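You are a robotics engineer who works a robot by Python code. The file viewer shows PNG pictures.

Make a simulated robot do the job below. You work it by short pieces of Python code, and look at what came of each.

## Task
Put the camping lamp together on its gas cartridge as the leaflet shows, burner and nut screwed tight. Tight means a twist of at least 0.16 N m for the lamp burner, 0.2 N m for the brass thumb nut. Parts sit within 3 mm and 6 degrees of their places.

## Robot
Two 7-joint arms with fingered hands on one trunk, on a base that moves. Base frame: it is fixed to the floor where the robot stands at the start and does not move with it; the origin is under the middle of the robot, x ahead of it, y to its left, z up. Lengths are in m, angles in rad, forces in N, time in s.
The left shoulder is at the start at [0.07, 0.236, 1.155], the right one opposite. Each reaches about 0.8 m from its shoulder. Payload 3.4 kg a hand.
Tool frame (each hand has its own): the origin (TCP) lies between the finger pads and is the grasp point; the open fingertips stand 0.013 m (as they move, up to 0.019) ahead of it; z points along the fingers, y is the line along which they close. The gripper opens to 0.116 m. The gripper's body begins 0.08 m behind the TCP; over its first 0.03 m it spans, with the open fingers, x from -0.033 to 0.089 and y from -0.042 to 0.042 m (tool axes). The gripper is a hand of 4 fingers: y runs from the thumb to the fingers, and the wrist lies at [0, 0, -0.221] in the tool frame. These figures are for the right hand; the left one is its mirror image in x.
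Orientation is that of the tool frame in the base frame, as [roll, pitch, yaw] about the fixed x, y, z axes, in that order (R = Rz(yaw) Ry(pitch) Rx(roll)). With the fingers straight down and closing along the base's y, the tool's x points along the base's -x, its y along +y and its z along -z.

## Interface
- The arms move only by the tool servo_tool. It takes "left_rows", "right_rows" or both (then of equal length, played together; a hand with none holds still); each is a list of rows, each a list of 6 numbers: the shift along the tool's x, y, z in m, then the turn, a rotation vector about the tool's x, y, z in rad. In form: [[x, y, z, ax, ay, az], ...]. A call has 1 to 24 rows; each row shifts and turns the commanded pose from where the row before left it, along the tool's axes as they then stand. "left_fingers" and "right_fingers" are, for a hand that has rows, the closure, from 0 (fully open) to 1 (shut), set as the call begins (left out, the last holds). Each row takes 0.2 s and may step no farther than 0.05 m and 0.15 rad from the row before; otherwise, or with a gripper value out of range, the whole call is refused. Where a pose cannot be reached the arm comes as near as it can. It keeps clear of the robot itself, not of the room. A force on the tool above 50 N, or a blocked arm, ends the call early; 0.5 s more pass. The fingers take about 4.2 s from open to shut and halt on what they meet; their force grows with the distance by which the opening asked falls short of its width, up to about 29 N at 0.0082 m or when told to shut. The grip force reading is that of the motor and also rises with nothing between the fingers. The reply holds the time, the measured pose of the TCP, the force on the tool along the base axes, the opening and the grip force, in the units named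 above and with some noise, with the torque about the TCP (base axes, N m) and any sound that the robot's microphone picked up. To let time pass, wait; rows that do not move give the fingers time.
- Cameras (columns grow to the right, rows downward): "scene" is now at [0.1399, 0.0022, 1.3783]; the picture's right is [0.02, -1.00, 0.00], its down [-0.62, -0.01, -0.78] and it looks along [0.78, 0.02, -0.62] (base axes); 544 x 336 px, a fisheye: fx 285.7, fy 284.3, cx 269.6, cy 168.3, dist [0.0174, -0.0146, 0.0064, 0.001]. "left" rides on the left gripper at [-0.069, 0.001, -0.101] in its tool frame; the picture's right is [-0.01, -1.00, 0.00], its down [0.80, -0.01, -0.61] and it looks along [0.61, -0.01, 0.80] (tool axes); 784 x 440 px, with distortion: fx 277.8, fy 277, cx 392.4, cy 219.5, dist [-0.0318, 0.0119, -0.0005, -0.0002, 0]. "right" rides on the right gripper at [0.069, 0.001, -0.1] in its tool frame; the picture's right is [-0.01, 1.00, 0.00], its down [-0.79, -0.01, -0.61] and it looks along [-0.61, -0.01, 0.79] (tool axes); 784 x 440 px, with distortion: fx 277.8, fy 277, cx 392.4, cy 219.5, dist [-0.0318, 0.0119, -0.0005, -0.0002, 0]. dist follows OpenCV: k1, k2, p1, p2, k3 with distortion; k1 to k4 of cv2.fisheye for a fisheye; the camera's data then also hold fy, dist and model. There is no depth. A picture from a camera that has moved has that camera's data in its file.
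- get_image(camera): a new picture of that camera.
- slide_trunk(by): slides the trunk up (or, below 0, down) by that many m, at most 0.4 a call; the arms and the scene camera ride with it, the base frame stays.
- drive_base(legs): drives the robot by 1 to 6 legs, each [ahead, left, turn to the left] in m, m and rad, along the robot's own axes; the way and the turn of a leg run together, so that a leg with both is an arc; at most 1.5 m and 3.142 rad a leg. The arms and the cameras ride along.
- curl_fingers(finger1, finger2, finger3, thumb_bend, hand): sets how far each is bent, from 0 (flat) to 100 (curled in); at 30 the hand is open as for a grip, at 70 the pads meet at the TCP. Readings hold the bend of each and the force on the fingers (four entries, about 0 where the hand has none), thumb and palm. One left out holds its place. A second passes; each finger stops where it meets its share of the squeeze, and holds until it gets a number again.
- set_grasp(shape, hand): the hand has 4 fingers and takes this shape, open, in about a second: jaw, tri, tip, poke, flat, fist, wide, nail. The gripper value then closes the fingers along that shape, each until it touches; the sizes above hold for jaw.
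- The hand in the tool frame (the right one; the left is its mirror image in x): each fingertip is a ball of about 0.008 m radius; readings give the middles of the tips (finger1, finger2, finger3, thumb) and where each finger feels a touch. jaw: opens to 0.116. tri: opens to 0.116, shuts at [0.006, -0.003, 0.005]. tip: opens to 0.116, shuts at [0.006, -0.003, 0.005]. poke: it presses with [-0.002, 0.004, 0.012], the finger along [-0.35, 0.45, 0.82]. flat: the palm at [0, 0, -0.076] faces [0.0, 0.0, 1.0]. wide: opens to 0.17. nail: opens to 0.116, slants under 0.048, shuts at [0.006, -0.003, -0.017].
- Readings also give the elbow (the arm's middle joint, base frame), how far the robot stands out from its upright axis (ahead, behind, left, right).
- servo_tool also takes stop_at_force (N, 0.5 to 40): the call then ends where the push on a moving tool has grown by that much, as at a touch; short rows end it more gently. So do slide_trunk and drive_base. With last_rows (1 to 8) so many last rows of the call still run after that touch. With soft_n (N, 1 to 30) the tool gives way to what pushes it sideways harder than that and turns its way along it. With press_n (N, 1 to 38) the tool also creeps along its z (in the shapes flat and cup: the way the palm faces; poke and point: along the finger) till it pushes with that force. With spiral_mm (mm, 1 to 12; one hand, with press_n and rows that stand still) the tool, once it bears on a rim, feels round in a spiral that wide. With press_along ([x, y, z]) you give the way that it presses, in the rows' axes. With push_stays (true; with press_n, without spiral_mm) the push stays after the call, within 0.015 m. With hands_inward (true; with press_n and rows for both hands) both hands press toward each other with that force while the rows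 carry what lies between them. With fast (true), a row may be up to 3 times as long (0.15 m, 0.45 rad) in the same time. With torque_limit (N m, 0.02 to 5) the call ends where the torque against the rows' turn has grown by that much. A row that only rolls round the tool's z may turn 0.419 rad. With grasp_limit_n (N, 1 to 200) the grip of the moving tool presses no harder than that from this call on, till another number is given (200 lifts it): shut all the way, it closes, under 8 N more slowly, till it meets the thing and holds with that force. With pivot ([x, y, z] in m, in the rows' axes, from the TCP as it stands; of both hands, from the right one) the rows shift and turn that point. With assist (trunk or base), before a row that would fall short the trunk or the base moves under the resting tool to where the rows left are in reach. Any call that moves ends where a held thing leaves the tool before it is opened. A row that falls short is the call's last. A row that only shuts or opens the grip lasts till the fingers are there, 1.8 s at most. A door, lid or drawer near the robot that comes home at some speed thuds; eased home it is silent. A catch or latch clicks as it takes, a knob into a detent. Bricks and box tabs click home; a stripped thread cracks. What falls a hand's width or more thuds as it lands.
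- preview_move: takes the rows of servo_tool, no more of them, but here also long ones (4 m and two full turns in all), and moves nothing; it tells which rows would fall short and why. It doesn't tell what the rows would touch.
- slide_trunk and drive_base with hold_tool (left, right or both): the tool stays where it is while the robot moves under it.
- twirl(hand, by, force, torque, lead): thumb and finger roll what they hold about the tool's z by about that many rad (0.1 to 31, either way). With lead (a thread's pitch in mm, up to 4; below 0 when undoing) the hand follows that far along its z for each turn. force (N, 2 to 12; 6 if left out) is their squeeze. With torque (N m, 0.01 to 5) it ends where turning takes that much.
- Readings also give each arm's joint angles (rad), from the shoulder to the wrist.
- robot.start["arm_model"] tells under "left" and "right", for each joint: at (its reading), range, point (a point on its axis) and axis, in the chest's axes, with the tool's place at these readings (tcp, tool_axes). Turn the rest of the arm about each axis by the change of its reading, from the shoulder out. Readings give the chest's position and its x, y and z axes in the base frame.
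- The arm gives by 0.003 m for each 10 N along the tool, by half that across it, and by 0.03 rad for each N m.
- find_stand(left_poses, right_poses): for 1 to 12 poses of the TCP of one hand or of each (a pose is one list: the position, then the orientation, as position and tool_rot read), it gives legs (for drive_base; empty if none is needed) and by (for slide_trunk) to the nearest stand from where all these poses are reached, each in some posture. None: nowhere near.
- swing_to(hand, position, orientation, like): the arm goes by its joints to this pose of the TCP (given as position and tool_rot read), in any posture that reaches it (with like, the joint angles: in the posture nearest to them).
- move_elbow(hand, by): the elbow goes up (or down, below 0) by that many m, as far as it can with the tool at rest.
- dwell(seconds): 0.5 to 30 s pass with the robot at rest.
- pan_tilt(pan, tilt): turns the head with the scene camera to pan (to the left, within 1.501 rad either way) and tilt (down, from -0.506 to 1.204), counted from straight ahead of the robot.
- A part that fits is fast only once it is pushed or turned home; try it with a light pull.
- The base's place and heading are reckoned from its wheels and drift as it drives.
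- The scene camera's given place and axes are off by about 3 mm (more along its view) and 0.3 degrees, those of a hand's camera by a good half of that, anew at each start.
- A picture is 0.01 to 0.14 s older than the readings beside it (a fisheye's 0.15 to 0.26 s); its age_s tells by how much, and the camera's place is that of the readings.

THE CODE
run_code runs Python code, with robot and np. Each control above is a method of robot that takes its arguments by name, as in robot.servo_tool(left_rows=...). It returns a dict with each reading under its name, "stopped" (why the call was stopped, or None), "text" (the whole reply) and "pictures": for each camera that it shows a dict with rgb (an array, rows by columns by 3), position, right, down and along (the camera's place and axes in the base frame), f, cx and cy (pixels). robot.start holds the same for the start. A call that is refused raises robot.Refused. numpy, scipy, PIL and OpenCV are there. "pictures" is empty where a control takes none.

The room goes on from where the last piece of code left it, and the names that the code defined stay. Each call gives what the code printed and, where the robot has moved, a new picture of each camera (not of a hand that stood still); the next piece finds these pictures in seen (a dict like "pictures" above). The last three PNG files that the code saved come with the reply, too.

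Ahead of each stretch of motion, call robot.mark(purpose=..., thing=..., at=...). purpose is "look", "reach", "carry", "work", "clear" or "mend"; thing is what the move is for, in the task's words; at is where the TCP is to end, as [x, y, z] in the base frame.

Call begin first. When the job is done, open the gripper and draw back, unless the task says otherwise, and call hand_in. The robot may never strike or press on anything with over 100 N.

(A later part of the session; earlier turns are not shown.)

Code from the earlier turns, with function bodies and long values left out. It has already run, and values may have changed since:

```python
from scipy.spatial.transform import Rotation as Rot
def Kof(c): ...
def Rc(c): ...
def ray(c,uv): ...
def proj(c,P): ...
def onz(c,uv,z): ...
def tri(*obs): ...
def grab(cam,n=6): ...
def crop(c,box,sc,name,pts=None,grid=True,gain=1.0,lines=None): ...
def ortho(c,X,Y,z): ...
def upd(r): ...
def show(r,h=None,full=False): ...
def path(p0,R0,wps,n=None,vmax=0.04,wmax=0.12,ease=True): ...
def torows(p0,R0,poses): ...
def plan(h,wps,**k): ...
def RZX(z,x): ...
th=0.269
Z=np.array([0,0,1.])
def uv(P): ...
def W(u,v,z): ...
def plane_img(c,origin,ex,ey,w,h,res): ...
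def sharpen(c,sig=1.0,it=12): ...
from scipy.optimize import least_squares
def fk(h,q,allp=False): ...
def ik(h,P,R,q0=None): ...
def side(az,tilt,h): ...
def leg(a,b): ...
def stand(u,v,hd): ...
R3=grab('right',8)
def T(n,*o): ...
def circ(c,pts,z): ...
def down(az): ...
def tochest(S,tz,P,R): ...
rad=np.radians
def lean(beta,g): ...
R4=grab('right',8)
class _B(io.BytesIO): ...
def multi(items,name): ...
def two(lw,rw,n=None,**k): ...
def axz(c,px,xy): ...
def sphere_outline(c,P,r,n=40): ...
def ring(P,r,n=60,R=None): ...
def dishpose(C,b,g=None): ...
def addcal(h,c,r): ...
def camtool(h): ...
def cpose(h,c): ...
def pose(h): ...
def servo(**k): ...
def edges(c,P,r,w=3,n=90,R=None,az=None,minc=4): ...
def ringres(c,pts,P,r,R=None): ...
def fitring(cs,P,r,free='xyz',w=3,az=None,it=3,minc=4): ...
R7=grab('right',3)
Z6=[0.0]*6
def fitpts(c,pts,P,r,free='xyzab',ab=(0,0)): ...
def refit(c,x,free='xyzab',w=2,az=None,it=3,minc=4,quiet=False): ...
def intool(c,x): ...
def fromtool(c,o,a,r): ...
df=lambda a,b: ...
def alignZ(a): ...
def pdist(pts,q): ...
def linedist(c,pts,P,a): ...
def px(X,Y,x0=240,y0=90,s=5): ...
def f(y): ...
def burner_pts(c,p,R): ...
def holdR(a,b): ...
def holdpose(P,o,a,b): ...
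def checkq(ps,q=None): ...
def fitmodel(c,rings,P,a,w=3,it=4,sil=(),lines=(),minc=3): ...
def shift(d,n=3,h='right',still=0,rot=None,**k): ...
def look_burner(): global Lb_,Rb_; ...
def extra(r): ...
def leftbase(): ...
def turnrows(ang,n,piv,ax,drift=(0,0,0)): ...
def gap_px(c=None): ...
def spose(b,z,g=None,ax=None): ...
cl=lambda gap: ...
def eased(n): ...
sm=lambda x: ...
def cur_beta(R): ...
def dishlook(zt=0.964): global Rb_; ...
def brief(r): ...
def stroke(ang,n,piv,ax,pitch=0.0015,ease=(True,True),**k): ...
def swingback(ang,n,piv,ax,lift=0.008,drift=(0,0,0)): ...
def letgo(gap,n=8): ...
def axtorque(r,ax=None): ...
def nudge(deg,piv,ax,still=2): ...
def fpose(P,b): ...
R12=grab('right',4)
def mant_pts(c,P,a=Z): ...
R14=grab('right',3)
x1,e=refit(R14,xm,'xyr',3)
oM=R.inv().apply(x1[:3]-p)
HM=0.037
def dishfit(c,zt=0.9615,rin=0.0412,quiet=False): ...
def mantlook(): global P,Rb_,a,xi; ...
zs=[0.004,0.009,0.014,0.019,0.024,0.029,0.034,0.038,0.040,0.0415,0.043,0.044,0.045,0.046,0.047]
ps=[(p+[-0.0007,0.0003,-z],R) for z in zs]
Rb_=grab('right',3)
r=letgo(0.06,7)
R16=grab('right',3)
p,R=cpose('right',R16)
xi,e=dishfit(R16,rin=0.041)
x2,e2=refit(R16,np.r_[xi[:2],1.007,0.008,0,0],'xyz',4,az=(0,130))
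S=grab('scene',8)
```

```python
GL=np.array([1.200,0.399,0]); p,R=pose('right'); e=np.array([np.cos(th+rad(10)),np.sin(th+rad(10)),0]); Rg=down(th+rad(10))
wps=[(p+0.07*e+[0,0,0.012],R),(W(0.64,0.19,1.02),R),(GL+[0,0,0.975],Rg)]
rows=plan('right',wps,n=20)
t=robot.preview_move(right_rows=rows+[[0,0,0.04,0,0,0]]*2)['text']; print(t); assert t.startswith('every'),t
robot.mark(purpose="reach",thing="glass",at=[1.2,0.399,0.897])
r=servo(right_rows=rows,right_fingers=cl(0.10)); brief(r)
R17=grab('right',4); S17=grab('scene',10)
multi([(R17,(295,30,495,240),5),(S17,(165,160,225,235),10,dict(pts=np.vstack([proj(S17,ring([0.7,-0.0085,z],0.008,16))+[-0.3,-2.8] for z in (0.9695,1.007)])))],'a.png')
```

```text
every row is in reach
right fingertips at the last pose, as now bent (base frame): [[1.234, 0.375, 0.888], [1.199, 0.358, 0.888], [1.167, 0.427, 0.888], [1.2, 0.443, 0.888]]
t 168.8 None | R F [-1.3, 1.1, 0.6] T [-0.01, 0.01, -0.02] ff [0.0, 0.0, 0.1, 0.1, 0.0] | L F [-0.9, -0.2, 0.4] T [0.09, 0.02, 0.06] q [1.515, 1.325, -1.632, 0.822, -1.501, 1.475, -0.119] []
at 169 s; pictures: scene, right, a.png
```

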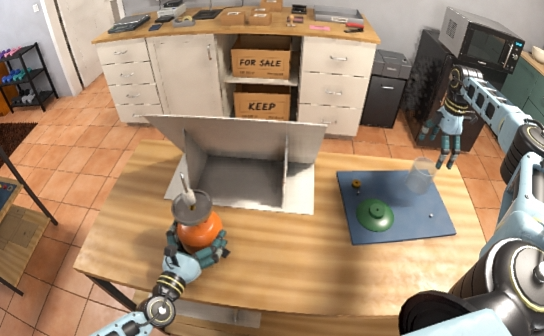

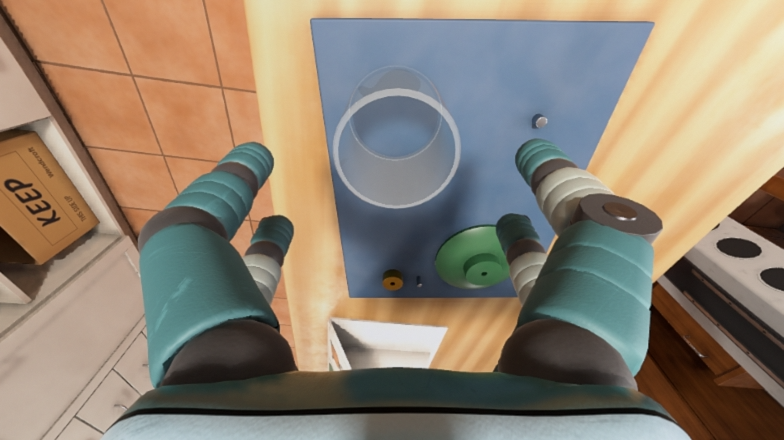

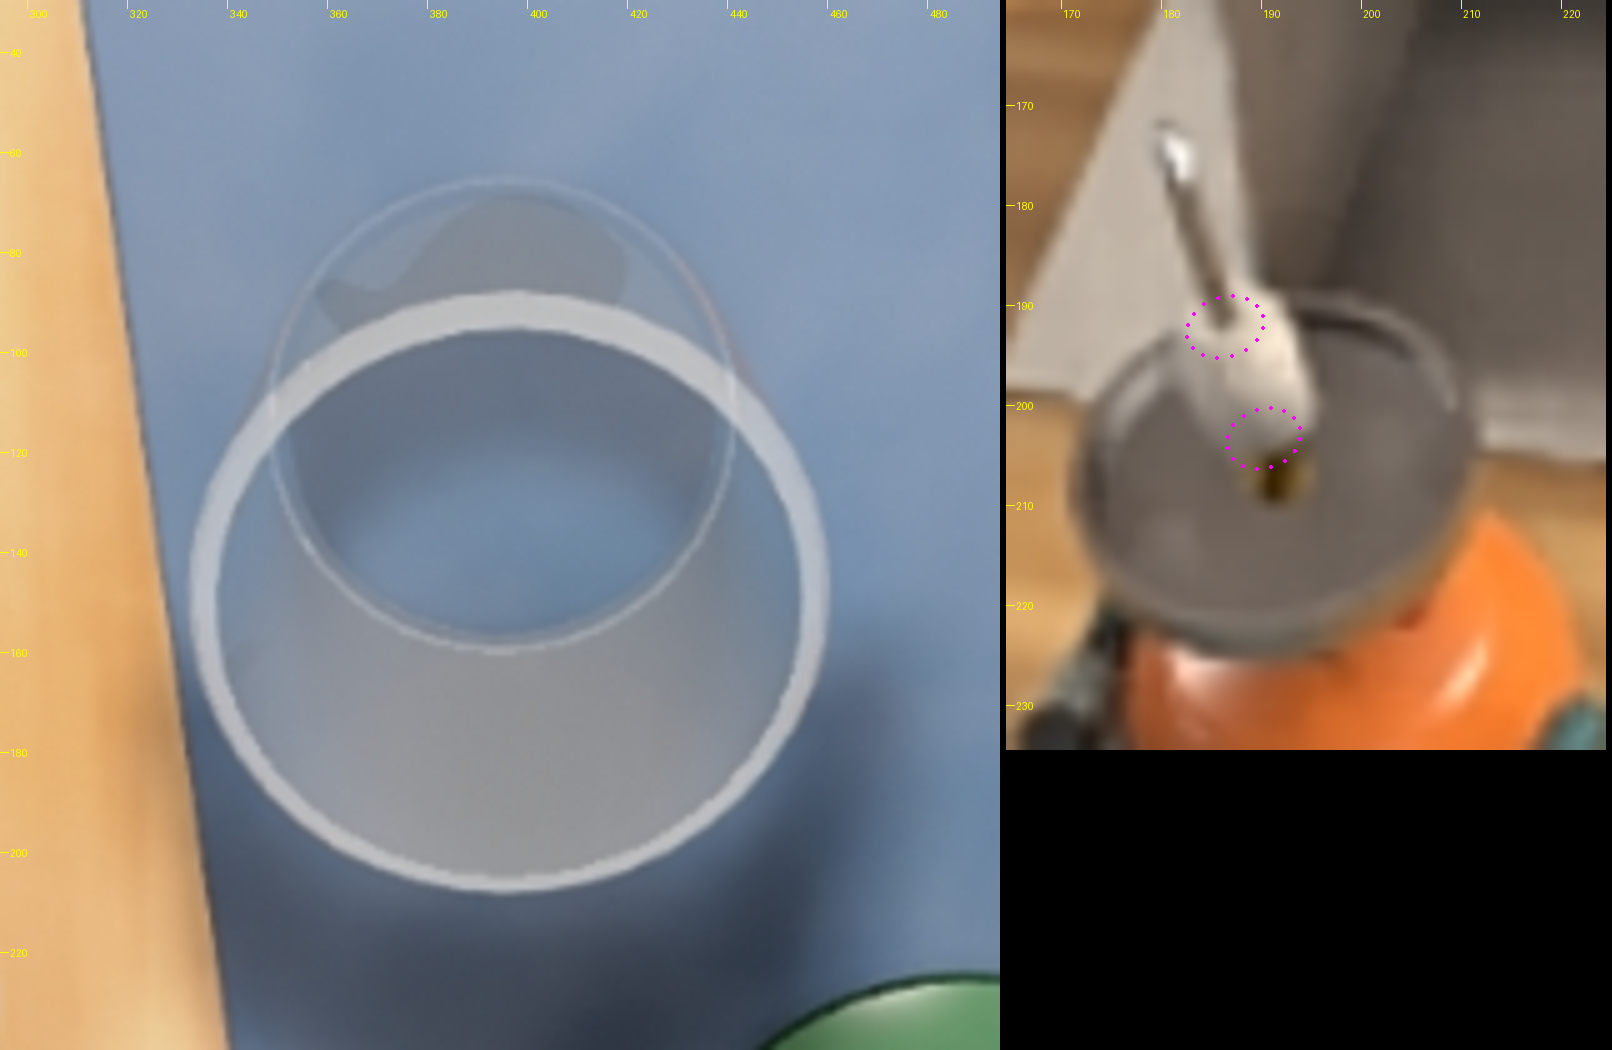

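```python
gb=circ(R17,[(348.5,112),(360,82),(395,65.3),(428,81),(441.5,112),(428,144),(395,159.8),(360,144)],0.828); print(gb)
gtp=[(332.3,148),(350,106),(397,87.5),(442,105),(460.5,148),(441,190),(396,208.3),(351,191)]
for z in (0.895,0.90,0.905,0.91): print(circ(R17,gtp,z))
c=circ(R17,gtp,0.905); xg,e=refit(R17,np.r_[c[0],c[1],0,0],'xyr',1.5)
o12=[(97,1),(130,24),(165,39),(205,47.2),(240,40.5),(262,24),(277,1)]
for z in (0.895,0.90,0.905,0.91): print(z,circ(R12,o12,z),circ(R3,[(21,249),(42,239),(70,245),(92,259),(101,274),(85,284),(55,279),(32,265)],z))
print(tri((R17,(392.5,283.5)),(R12,(313.7,242.8)),(R4,(178.4,127.2))))
```

```text
(array([1.1966, 0.3965, 0.828 ]), 0.0399, 0.0004)
(array([1.1916, 0.3935, 0.895 ]), 0.0437, 0.0002)
(array([1.1936, 0.3945, 0.9   ]), 0.0425, 0.0002)
(array([1.1957, 0.3956, 0.905 ]), 0.0413, 0.0002)
(array([1.1977, 0.3966, 0.91  ]), 0.04, 0.0002)
ring [1.1956 0.3954 0.905 ] r 0.0412 tilt [0. 0.] n 90 med 0.10
0.895 (array([1.1993, 0.4095, 0.895 ]), 0.0496, 0.0003) (array([1.2132, 0.4224, 0.895 ]), 0.044, 0.0017)
0.9 (array([1.1994, 0.4063, 0.9   ]), 0.0478, 0.0003) (array([1.2084, 0.4135, 0.9   ]), 0.0431, 0.0017)
0.905 (array([1.1995, 0.4031, 0.905 ]), 0.046, 0.0003) (array([1.2036, 0.4045, 0.905 ]), 0.0423, 0.0017)
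0.91 (array([1.1996, 0.3999, 0.91  ]), 0.0443, 0.0003) (array([1.1989, 0.3955, 0.91  ]), 0.0414, 0.0016)
(array([1.0121, 0.3121, 0.8437]), [0.0006, 0.0012, 0.0009])
at 169 s; pictures: none, as the robot has not moved
```

```python
GL=np.array([1.1973,0.3964,0]); RG=0.0401
r=servo(right_rows=plan('right',[(GL+[0,0,0.8935],Rg)],n=9)+[Z6],right_fingers=cl(0.09),grasp_limit_n=6); brief(r)
def ringsearch(c,x0,free='xy',span=0.003,az=None,w=2,final=None):
    best=None
    for dx in (-span,-span/2,0,span/2,span):
      for dy in (-span,-span/2,0,span/2,span):
        try:
            x,e=refit(c,np.array(x0)+[dx,dy,0,0,0,0],free,w,az=az,it=2,quiet=True); n=(np.abs(ringres(c,e,x[:3],x[3],Rot.from_rotvec([x[4],x[5],0])))<0.5).sum()
            if best is None or n>best[0]: best=(n,x,e)
        except Exception: pass
    return refit(c,best[1],final or free,1.5,az=az)
R18=grab('right',3); p,R=cpose('right',R18); xg,e=ringsearch(R18,np.r_[GL[:2],0.9095,RG,0,0],'xyz'); o=R.inv().apply(xg[:3]-p); print(o)
crop(R18,(270,70,520,340),4,'a.png',pts=e)
```

```text
t 171.7 None | R F [0.5, 0.8, -0.5] T [-0.01, -0.01, 0.0] ff [0.1, 0.1, 0.0, 0.0, 0.1] | L F [-0.4, -1.0, 0.4] T [0.12, 0.03, 0.03] q [1.307, 1.26, -1.651, 0.764, -1.384, 1.281, -0.134] []
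ring [1.1956 0.3955 0.9105] r 0.0401 tilt [0. 0.] n 87 med 0.19
[ 0.0007  0.0019 -0.0157]
at 172 s; pictures: scene, right, a.png
```

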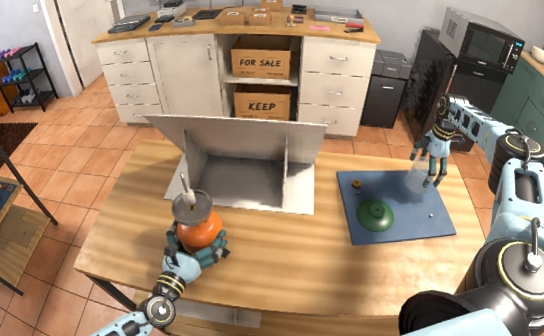

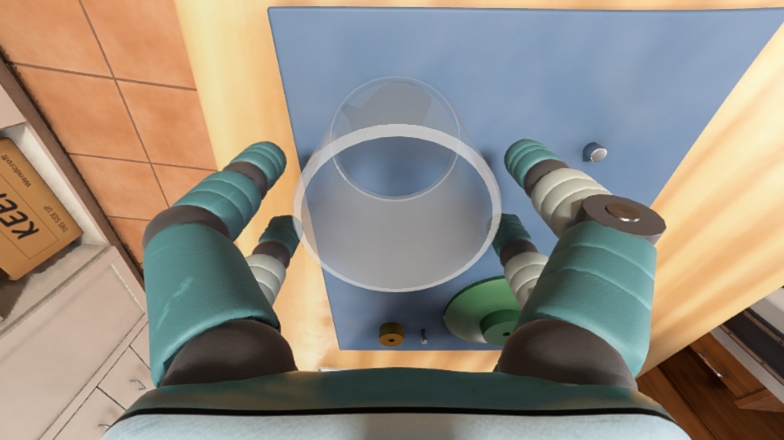

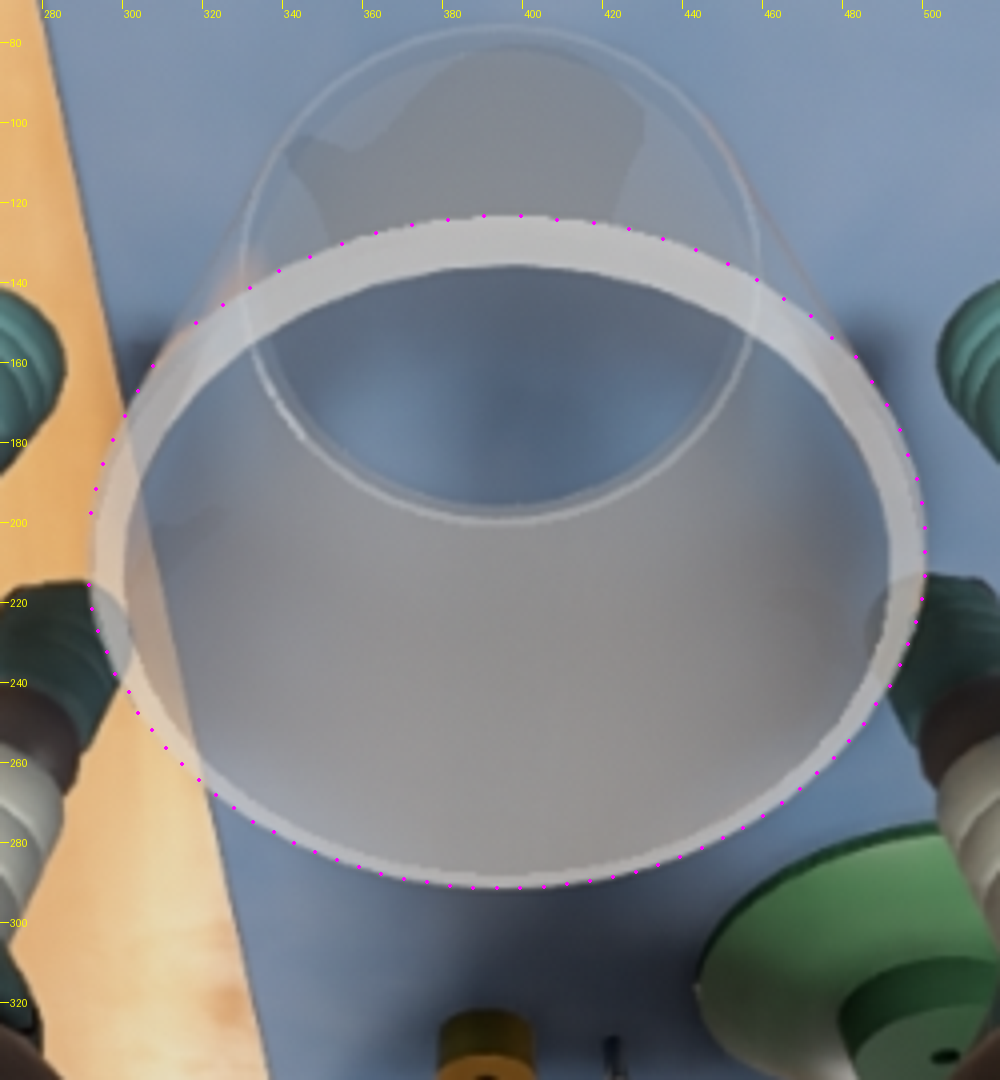

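```python
r=servo(right_rows=[[0.0004,0.0008,0,0,0,0]]+[Z6]*7,right_fingers=1.0,grasp_limit_n=6); brief(r); print(r['right_finger_gap'],r['right_grip_force'],r['right_fingertips'],r.get('right_touch'))
R19=grab('right',3); p,R=cpose('right',R19); xg,e=ringsearch(R19,xg,'xyz',span=0.002); oG=R.inv().apply(xg[:3]-p); print(oG)
xg2,e2=ringsearch(R19,np.r_[xg[:2],0.829,RG,0,0],'xyz',span=0.002)
crop(R19,(270,70,520,340),4,'a.png',pts=np.vstack([e,e2]))
# mantle seat check
x7,_=refit(R7,np.r_[1.2478,0.2844,0.88,0.0455,0,0],'xyz'); xt,_=refit(R7,np.r_[x7[:2],x7[2]+0.008,0.0065,0,0],'zr',3,az=(0,120)); print('tube top over rim',xt[2]-x7[2])
x16,_=ringsearch(R16,np.r_[0.6995,-0.0093,0.963,0.0455,0,0],'xyz',span=0.001)
print('mantle top over rim',axz(R16,proj(R16,x2[:3]),x16)[2]-x16[2],'rod top',axz(R16,(393.5,313.5),x16)[2]-x16[2],'thread start',axz(R16,(392.8,266),x16)[2]-x16[2])
```

```text
t 174.7 None | R F [0.02, 0.25, -0.13] T [-0.02, 0.0, -0.03] ff [5.3, 4.2, 5.0, 0.0, 4.6] | L F [-0.16, -1.17, 0.02] T [0.12, 0.06, 0.01] q [1.306, 1.269, -1.651, 0.775, -1.386, 1.281, -0.131] []
0.0684 6.2 [[0.0194, 0.0405, 0.0049], [-0.0193, 0.0406, 0.0058], [-0.0188, -0.0429, 0.005], [0.0182, -0.042, 0.0061]] [[0.0171, 0.035, 0.0048], [-0.0157, 0.0365, 0.0052], [-0.0174, -0.0367, 0.0053], [0.015, -0.0373, 0.0055]]
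ring [1.1958 0.3944 0.9092] r 0.0401 tilt [0. 0.] n 85 med 0.18
[ 0.0006  0.0006 -0.0158]
ring [1.194  0.3937 0.8251] r 0.0401 tilt [0. 0.] n 90 med 0.10
ring [1.2478 0.2845 0.88  ] r 0.0455 tilt [0. 0.] n 88 med 0.10
ring [1.2478 0.2845 0.8887] r 0.0072 tilt [0. 0.] n 33 med 0.31
tube top over rim 0.008692943716040236
ring [ 0.6994 -0.0094  0.9627] r 0.0455 tilt [0. 0.] n 83 med 0.11
mantle top over rim 0.0464393511529726 rod top 0.10240619731509382 thread start 0.08905083029735805
at 175 s; pictures: scene, right, a.png
```

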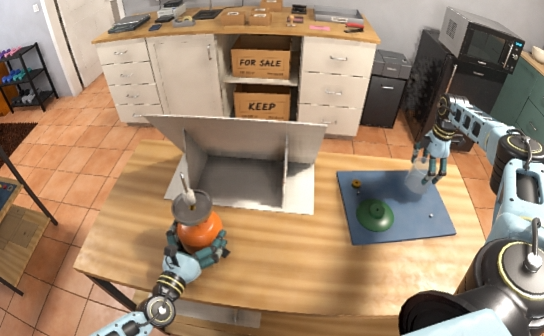

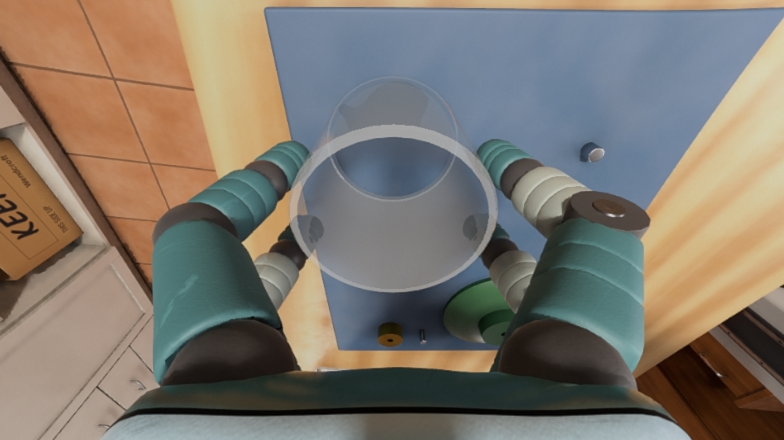

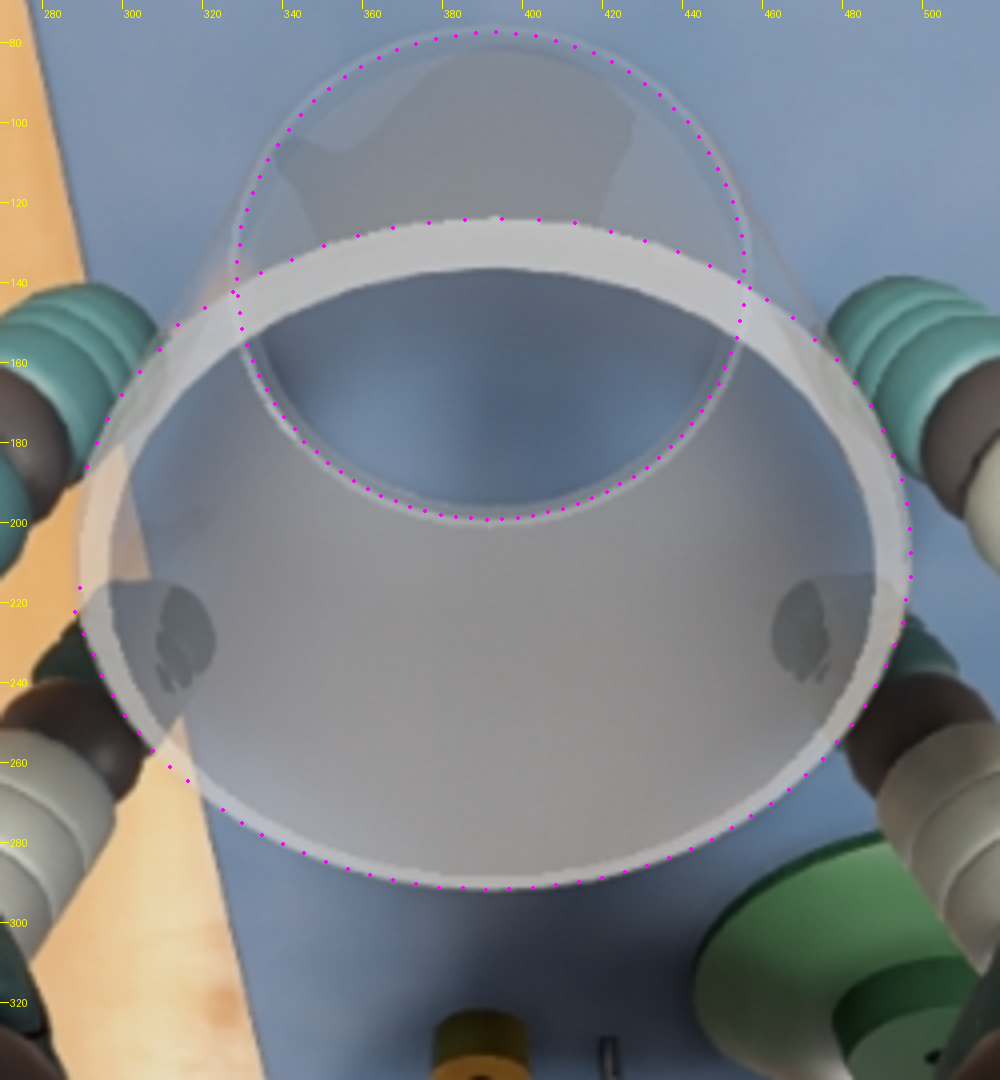

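```python
HG=0.081; p,R=pose('right'); aG=R.inv().apply(Z); AX=np.array([0.6997,-0.0088,0])
gpose=lambda zb:(AX+[0,0,zb+HG]-Rg.apply(oG),Rg)
wps=[(p+[0,0,0.045],R),(W(0.80,0.28,1.07),Rg),(W(0.60,0.17,1.145),Rg),gpose(1.086)]
rows=plan('right',wps,n=24); t=robot.preview_move(right_rows=rows)['text']; assert t.startswith('every'),t
robot.mark(purpose="carry",thing="glass",at=gpose(0.954)[0].tolist())
r=servo(right_rows=rows); brief(r)
Rb_=grab('right',2); p,R=cpose('right',Rb_); xg,e=refit(Rb_,fromtool(Rb_,oG,aG,RG),'xyzab',2); print(intool(Rb_,xg))
assert np.linalg.norm(intool(Rb_,xg)[0]-oG)<0.004 and min(np.array(r['right_finger forces'])[[0,1,2,4]])>2
r=servo(right_rows=plan('right',[gpose(0.970)],n=11)+[Z6]*3); brief(r)
R20=grab('right',3); p,R=cpose('right',R20); xg,e=refit(R20,fromtool(R20,oG,aG,RG),'xyzab',2); print(intool(R20,xg))
crop(R20,(300,50,490,220),7,'a.png',gain=1.3,pts=np.vstack([proj(R20,ring(AX+[0,0,0.962],0.0455,30)),proj(R20,ring(p+R.apply(oG-HG*aG),RG,30))]))
```

```text
t 180.2 None | R F [0.0, -0.5, -1.8] T [0.0, 0.06, -0.01] ff [5.5, 4.2, 5.0, 0.1, 4.5] | L F [1.5, 1.2, -0.6] T [0.12, 0.1, -0.05] q [1.829, 0.202, -1.471, 1.194, -1.391, 1.799, 1.417] []
ring [ 0.6987 -0.0063  1.1682] r 0.0401 tilt [0.35 0.32] n 88 med 0.11
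(array([ 0.0006,  0.0007, -0.0156]), array([ 0.0035,  0.0045, -1.    ]))
t 184.1 None | R F [-0.07, 0.0, -1.44] T [0.0, 0.01, -0.02] ff [5.4, 4.2, 5.0, 0.0, 4.5] | L F [1.0, 0.06, 0.12] T [0.11, 0.03, -0.04] q [1.642, 0.267, -1.578, 1.358, -1.513, 1.593, 1.484] []
ring [ 0.6997 -0.0112  1.0497] r 0.0401 tilt [0.27 0.47] n 81 med 0.19
(array([ 0.0006,  0.0007, -0.0156]), array([ 0.0016,  0.0028, -1.    ]))
at 184 s; pictures: scene, right, a.png
```

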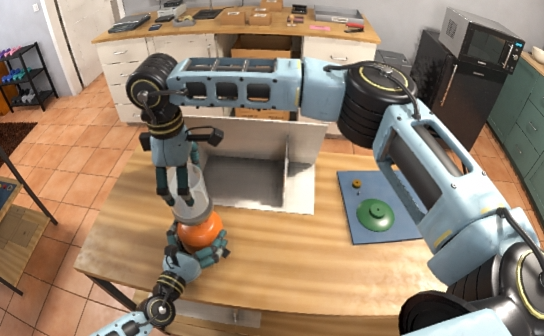

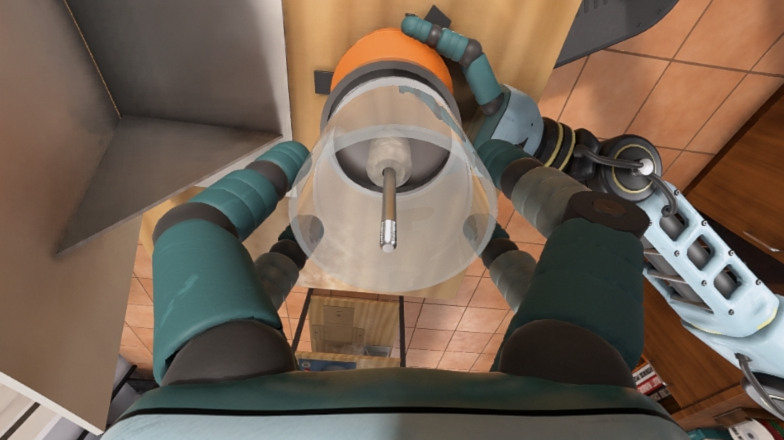

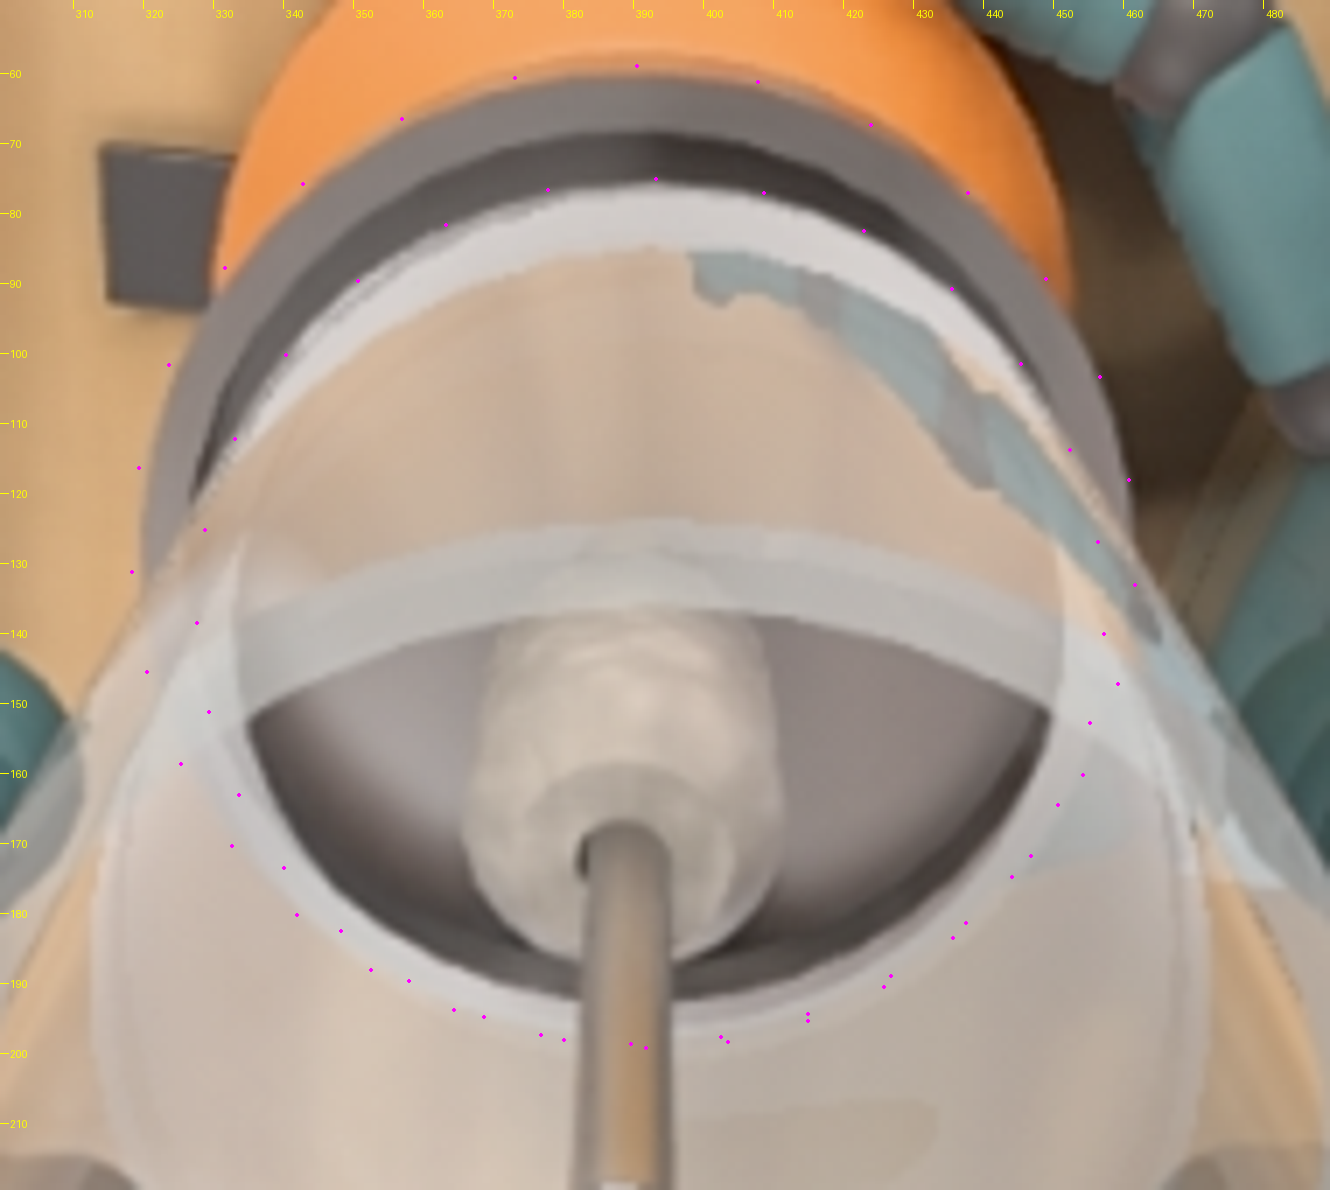

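```python
def glasslook():
    global Rb_
    Rb_=grab('right',3); p,R=cpose('right',Rb_)
    xg,e=refit(Rb_,fromtool(Rb_,oG,aG,RG),'xyz',2,quiet=True)
    b=p+R.apply(oG-HG*aG); b[2]=xg[2]-HG
    x1_,e1=refit(Rb_,np.r_[b,RG,0,0],'xy',1.5,az=(0,62),quiet=True); x2_,e2=refit(Rb_,np.r_[b,0.0366,0,0],'xyr',2,az=(70,172),quiet=True)
    xo,eo=ringsearch(Rb_,np.r_[AX[:2],0.962,0.0453,0,0],'xy',span=0.002,az=(0,75)); xi_,ei=refit(Rb_,np.r_[xo[:3],0.0411,0,0],'xy',1.5,az=(0,60),quiet=True)
    print('glass',x1_[:3],x2_[:4],'hand',b,'dish',xo[:2],xi_[:2])
    crop(Rb_,(300,50,490,260),5,'a.png',gain=1.3,pts=np.vstack([e1,e2,eo,ei]))
    d=np.r_[(xo[:2]+xi_[:2])/2-x1_[:2],0.962-b[2]]; print('d',d); return d
d=glasslook(); print('rod top',onz(Rb_,(387.8,247),1.064))
```

```text
ring [ 0.6996 -0.0092  0.962 ] r 0.0453 tilt [0. 0.] n 37 med 0.10
glass [ 0.6986 -0.0108  0.9687] [ 0.7006 -0.0096  0.9687  0.0373] hand [ 0.699  -0.0109  0.9687] dish [ 0.6996 -0.0092] [ 0.6996 -0.0091]
d [ 0.001   0.0016 -0.0067]
rod top [ 0.7011 -0.0087  1.064 ]
at 184 s; pictures: a.png
```

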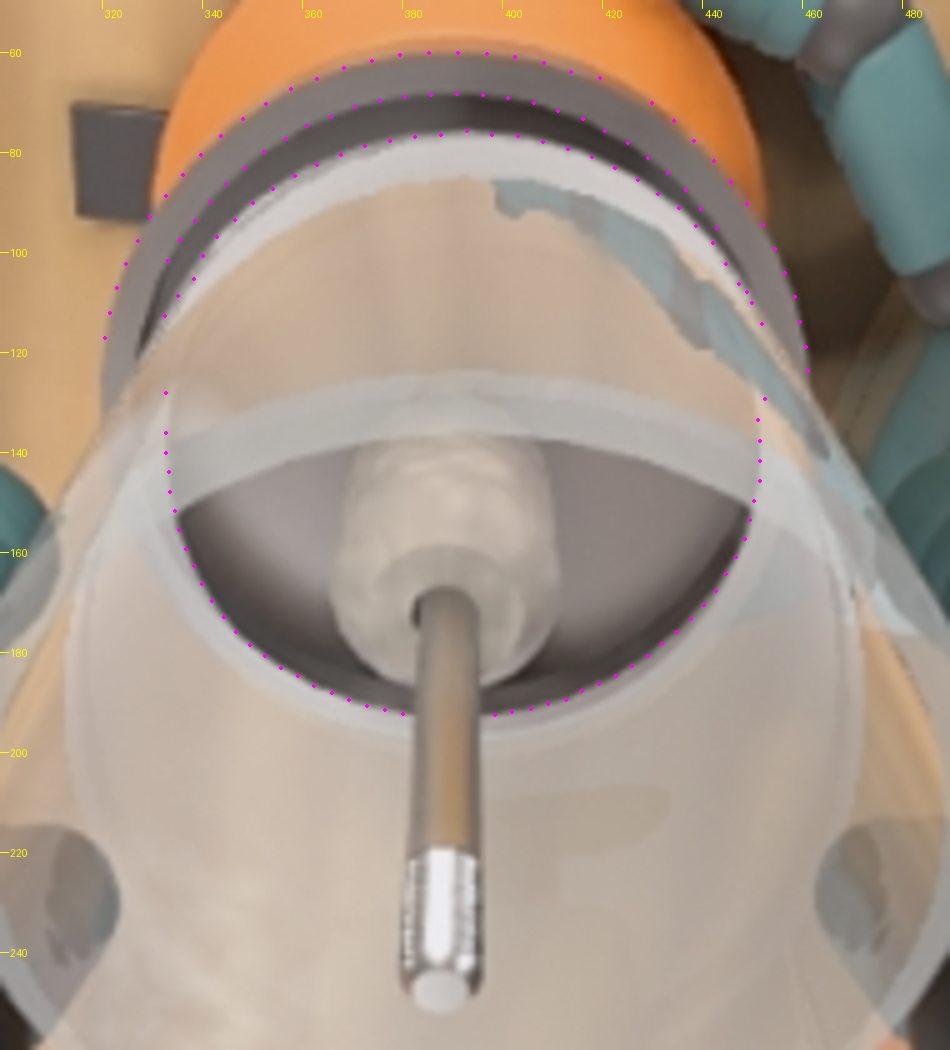

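```python
p,R=cpose('right',Rb_); xg,e=refit(Rb_,fromtool(Rb_,oG,aG,RG),'xyz',2); xgi,_=refit(Rb_,np.r_[xg[:3],0.0368,xg[4:]],'r',2)
def fitjoint(c,P,rings,free=3,w=2):
    P=np.array(P,float)
    for k in range(3):
        E=[edges(c,P+s_*Z,r_,w,az=az,minc=3) for s_,r_,az in rings]
        f=lambda y:np.concatenate([ringres(c,e,P+np.r_[y,np.zeros(3-free)]+s_*Z,r_) for e,(s_,r_,az) in zip(E,rings) if len(e)>1])
        s=least_squares(f,np.zeros(free),x_scale=.001,loss='cauchy',f_scale=0.4); P[:free]+=s.x
    print('joint',P,[len(e) for e in E],'med %.2f'%np.median(np.abs(s.fun))); return P,E
Pg,E1=fitjoint(Rb_,[0.6995,-0.0104,0.9697],[(0,RG,(0,62)),(0,xgi[3],(70,172))])
x16i,_=refit(R16,np.r_[x16[:3],0.0412,0,0],'r',2); x7i,_=refit(R7,np.r_[x7[:3],0.0412,0,0],'r',2); x7f,_=refit(R7,x7i-[0,0,0.008,0,0,0],'z',3,az=(110,170)); print('floor depth',x7f[2]-x7[2])
Pd,E2=fitjoint(Rb_,[0.6996,-0.0092,0.962],[(0,0.0455,(0,75)),(0,x7i[3],(0,60)),(x7f[2]-x7[2],x7i[3],(120,155))])
print(Pd-Pg)
```

```text
ring [ 0.6997 -0.0112  1.0497] r 0.0401 tilt [0.18 0.43] n 81 med 0.17
ring [ 0.6997 -0.0112  1.0497] r 0.0372 tilt [0.18 0.43] n 53 med 0.68
joint [ 0.6984 -0.0109  0.9671] [31, 44] med 0.33
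ring [ 0.6994 -0.0094  0.9627] r 0.0413 tilt [0. 0.] n 87 med 0.10
ring [1.2478 0.2845 0.88  ] r 0.0413 tilt [0. 0.] n 82 med 0.10
ring [1.2478 0.2845 0.872 ] r 0.0413 tilt [0. 0.] n 29 med 0.09
floor depth -0.00808320319473943
joint [ 0.6992 -0.0093  0.9598] [38, 28, 14] med 0.16
[ 0.0007  0.0015 -0.0073]
at 184 s; pictures: none, as the robot has not moved
```

```python
def glasslook():
    global Rb_
    Rb_=grab('right',3); p,R=cpose('right',Rb_); b=p+R.apply(oG-HG*aG)
    Pg,E1=fitjoint(Rb_,b-[0.0005,0,0.0012],[(0,RG,(0,62)),(0,0.0372,(70,172))])
    xo,eo=ringsearch(Rb_,np.r_[AX[:2],0.961,0.0455,0,0],'xy',span=0.002,az=(0,75))
    Pd,E2=fitjoint(Rb_,xo[:3],[(0,0.0455,(0,80))])
    xg,e=refit(Rb_,fromtool(Rb_,oG,aG,RG),'xyzab',2); print('in hand',intool(Rb_,xg))
    crop(Rb_,(300,50,490,260),5,'a.png',gain=1.3,pts=np.vstack([k for k in E1+E2 if len(k)]))
    print('d',Pd-Pg,xo[:3]-Pg); return xo[:3]-Pg
p,R=pose('right'); ps=[(p+[0.0006,0.0011,-0.001*i],R) for i in range(1,5)]
r=servo(right_rows=torows(p,R,ps)+[Z6]*2); brief(r); d=glasslook()
```

```text
t 185.4 None | R F [0.09, 0.69, -1.31] T [0.05, -0.01, 0.0] ff [5.5, 4.2, 5.0, 0.1, 4.5] | L F [1.01, 0.58, 0.35] T [0.08, 0.05, -0.07] q [1.635, 0.269, -1.583, 1.356, -1.518, 1.587, 1.48] []
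joint [ 0.6991 -0.0086  0.9634] [31, 51] med 0.20
ring [ 0.6996 -0.009   0.961 ] r 0.0455 tilt [0. 0.] n 35 med 0.20
joint [ 0.6996 -0.0091  0.9598] [39] med 0.18
ring [ 0.7001 -0.009   1.0449] r 0.0401 tilt [0.38 0.35] n 88 med 0.15
in hand (array([ 0.0006,  0.0007, -0.0156]), array([ 0.0022,  0.0047, -1.    ]))
d [ 0.0004 -0.0004 -0.0036] [ 0.0005 -0.0004 -0.0024]
at 185 s; pictures: scene, right, a.png
```

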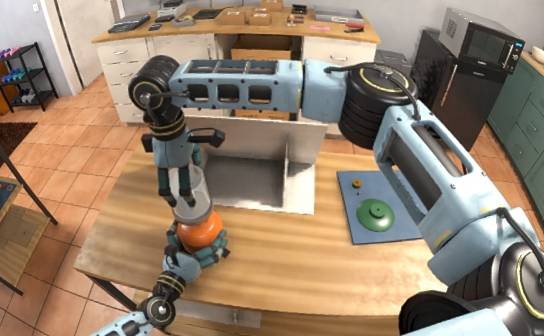

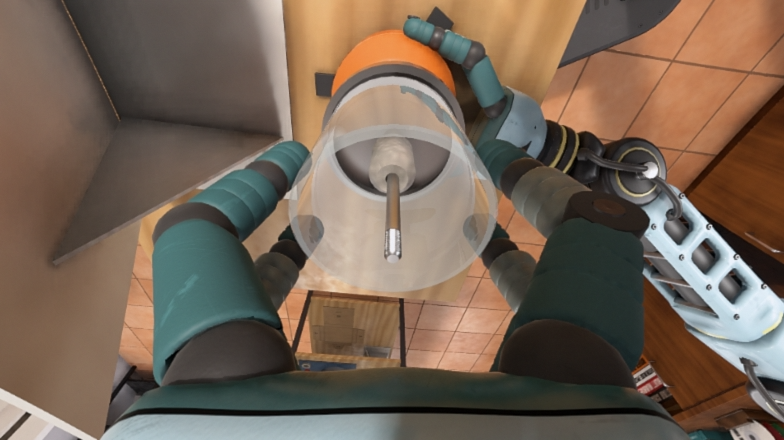

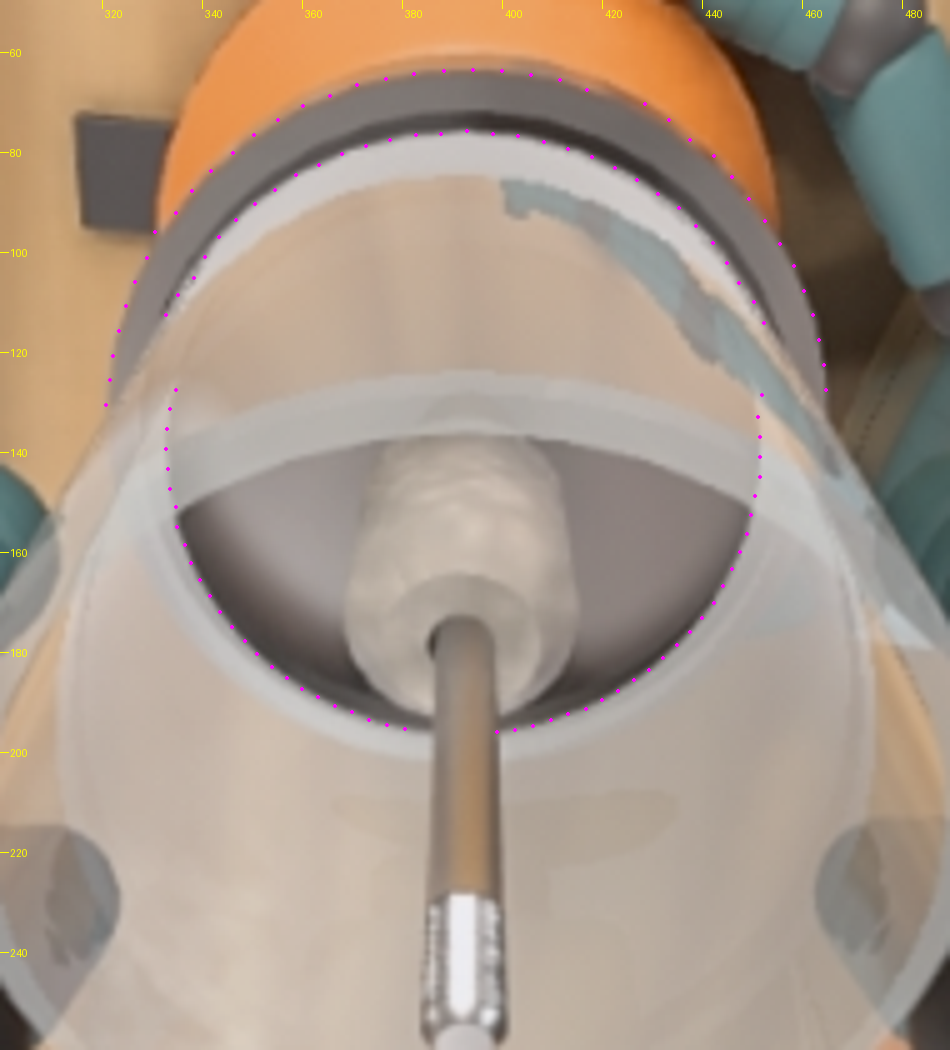

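```python
p,R=pose('right'); ps=[(p+[0.0002,-0.0003,-0.001*i],R) for i in range(1,15)]
r=servo(right_rows=torows(p,R,ps),stop_at_force=3); brief(r)
p,R=pose('right'); print('bottom',p+R.apply(oG-HG*aG))
Rb_=grab('right',3); xg,e=refit(Rb_,fromtool(Rb_,oG,aG,RG),'xyzab',2); print('in hand',intool(Rb_,xg))
S=grab('scene',8); multi([(Rb_,(300,50,490,320),4,dict(gain=1.3)),(S,(160,160,225,240),10)],'a.png')
```

```text
t 187.6 stopped in row 9 (right hand): the force on the tool changed by as much as was asked; the commanded pose now lies on the row's line, as far along as the tool got | R F [-0.2, -1.1, 0.3] T [-0.02, -0.03, -0.04] ff [5.4, 4.4, 5.0, 0.1, 4.6] | L F [-0.2, 0.4, 0.1] T [0.11, 0.02, 0.0] q [1.627, 0.274, -1.588, 1.361, -1.524, 1.578, 1.48] []
bottom [ 0.6995 -0.0079  0.9601]
ring [ 0.6997 -0.0086  1.0411] r 0.0401 tilt [ 0.83 -0.06] n 86 med 0.13
in hand (array([ 0.0002,  0.0007, -0.0158]), array([-0.0079,  0.0067, -0.9999]))
at 188 s; pictures: scene, right, a.png
```

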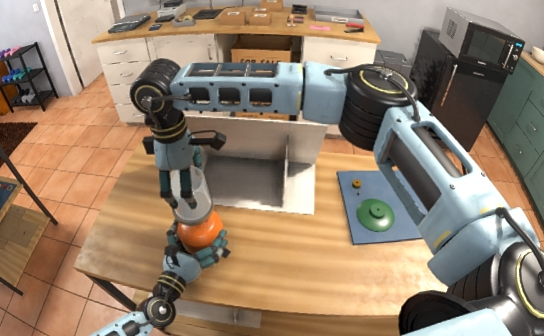

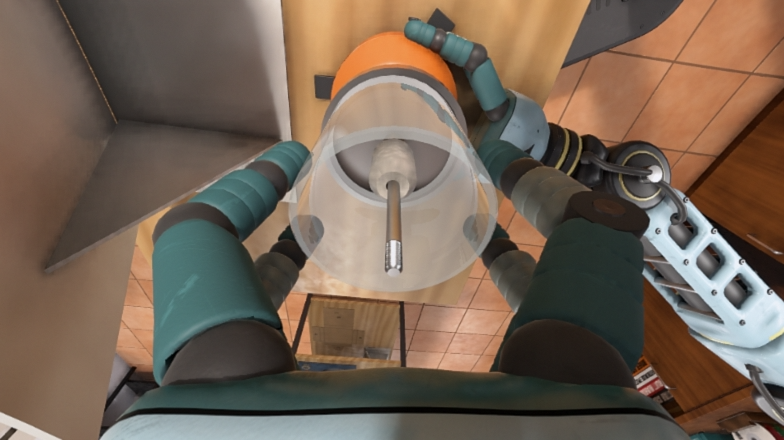

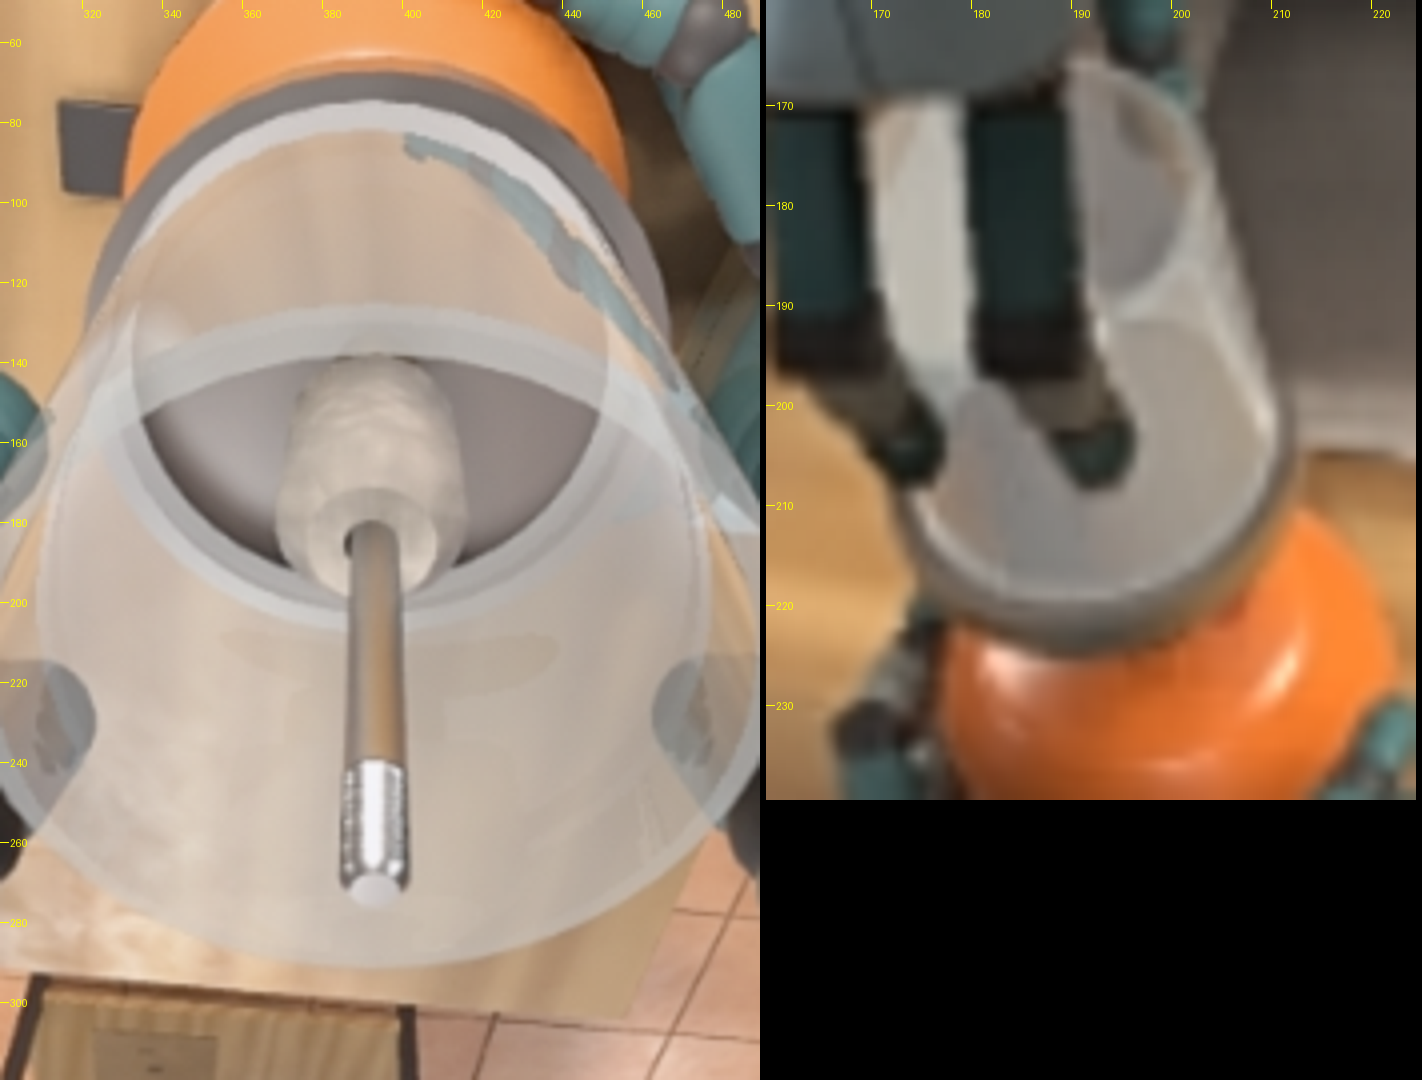

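```python
d=glasslook()
```

```text
joint [ 0.6993 -0.0076  0.9592] [31, 50] med 0.11
ring [ 0.6985 -0.0092  0.961 ] r 0.0455 tilt [0. 0.] n 37 med 0.20
joint [ 0.6986 -0.0091  0.9614] [38] med 0.18
ring [ 0.6997 -0.0086  1.041 ] r 0.0401 tilt [ 0.78 -0.09] n 86 med 0.13
in hand (array([ 0.0002,  0.0007, -0.0158]), array([-0.008 ,  0.0057, -1.    ]))
d [-0.0008 -0.0015  0.0022] [-0.0008 -0.0015  0.0018]
at 188 s; pictures: a.png
```

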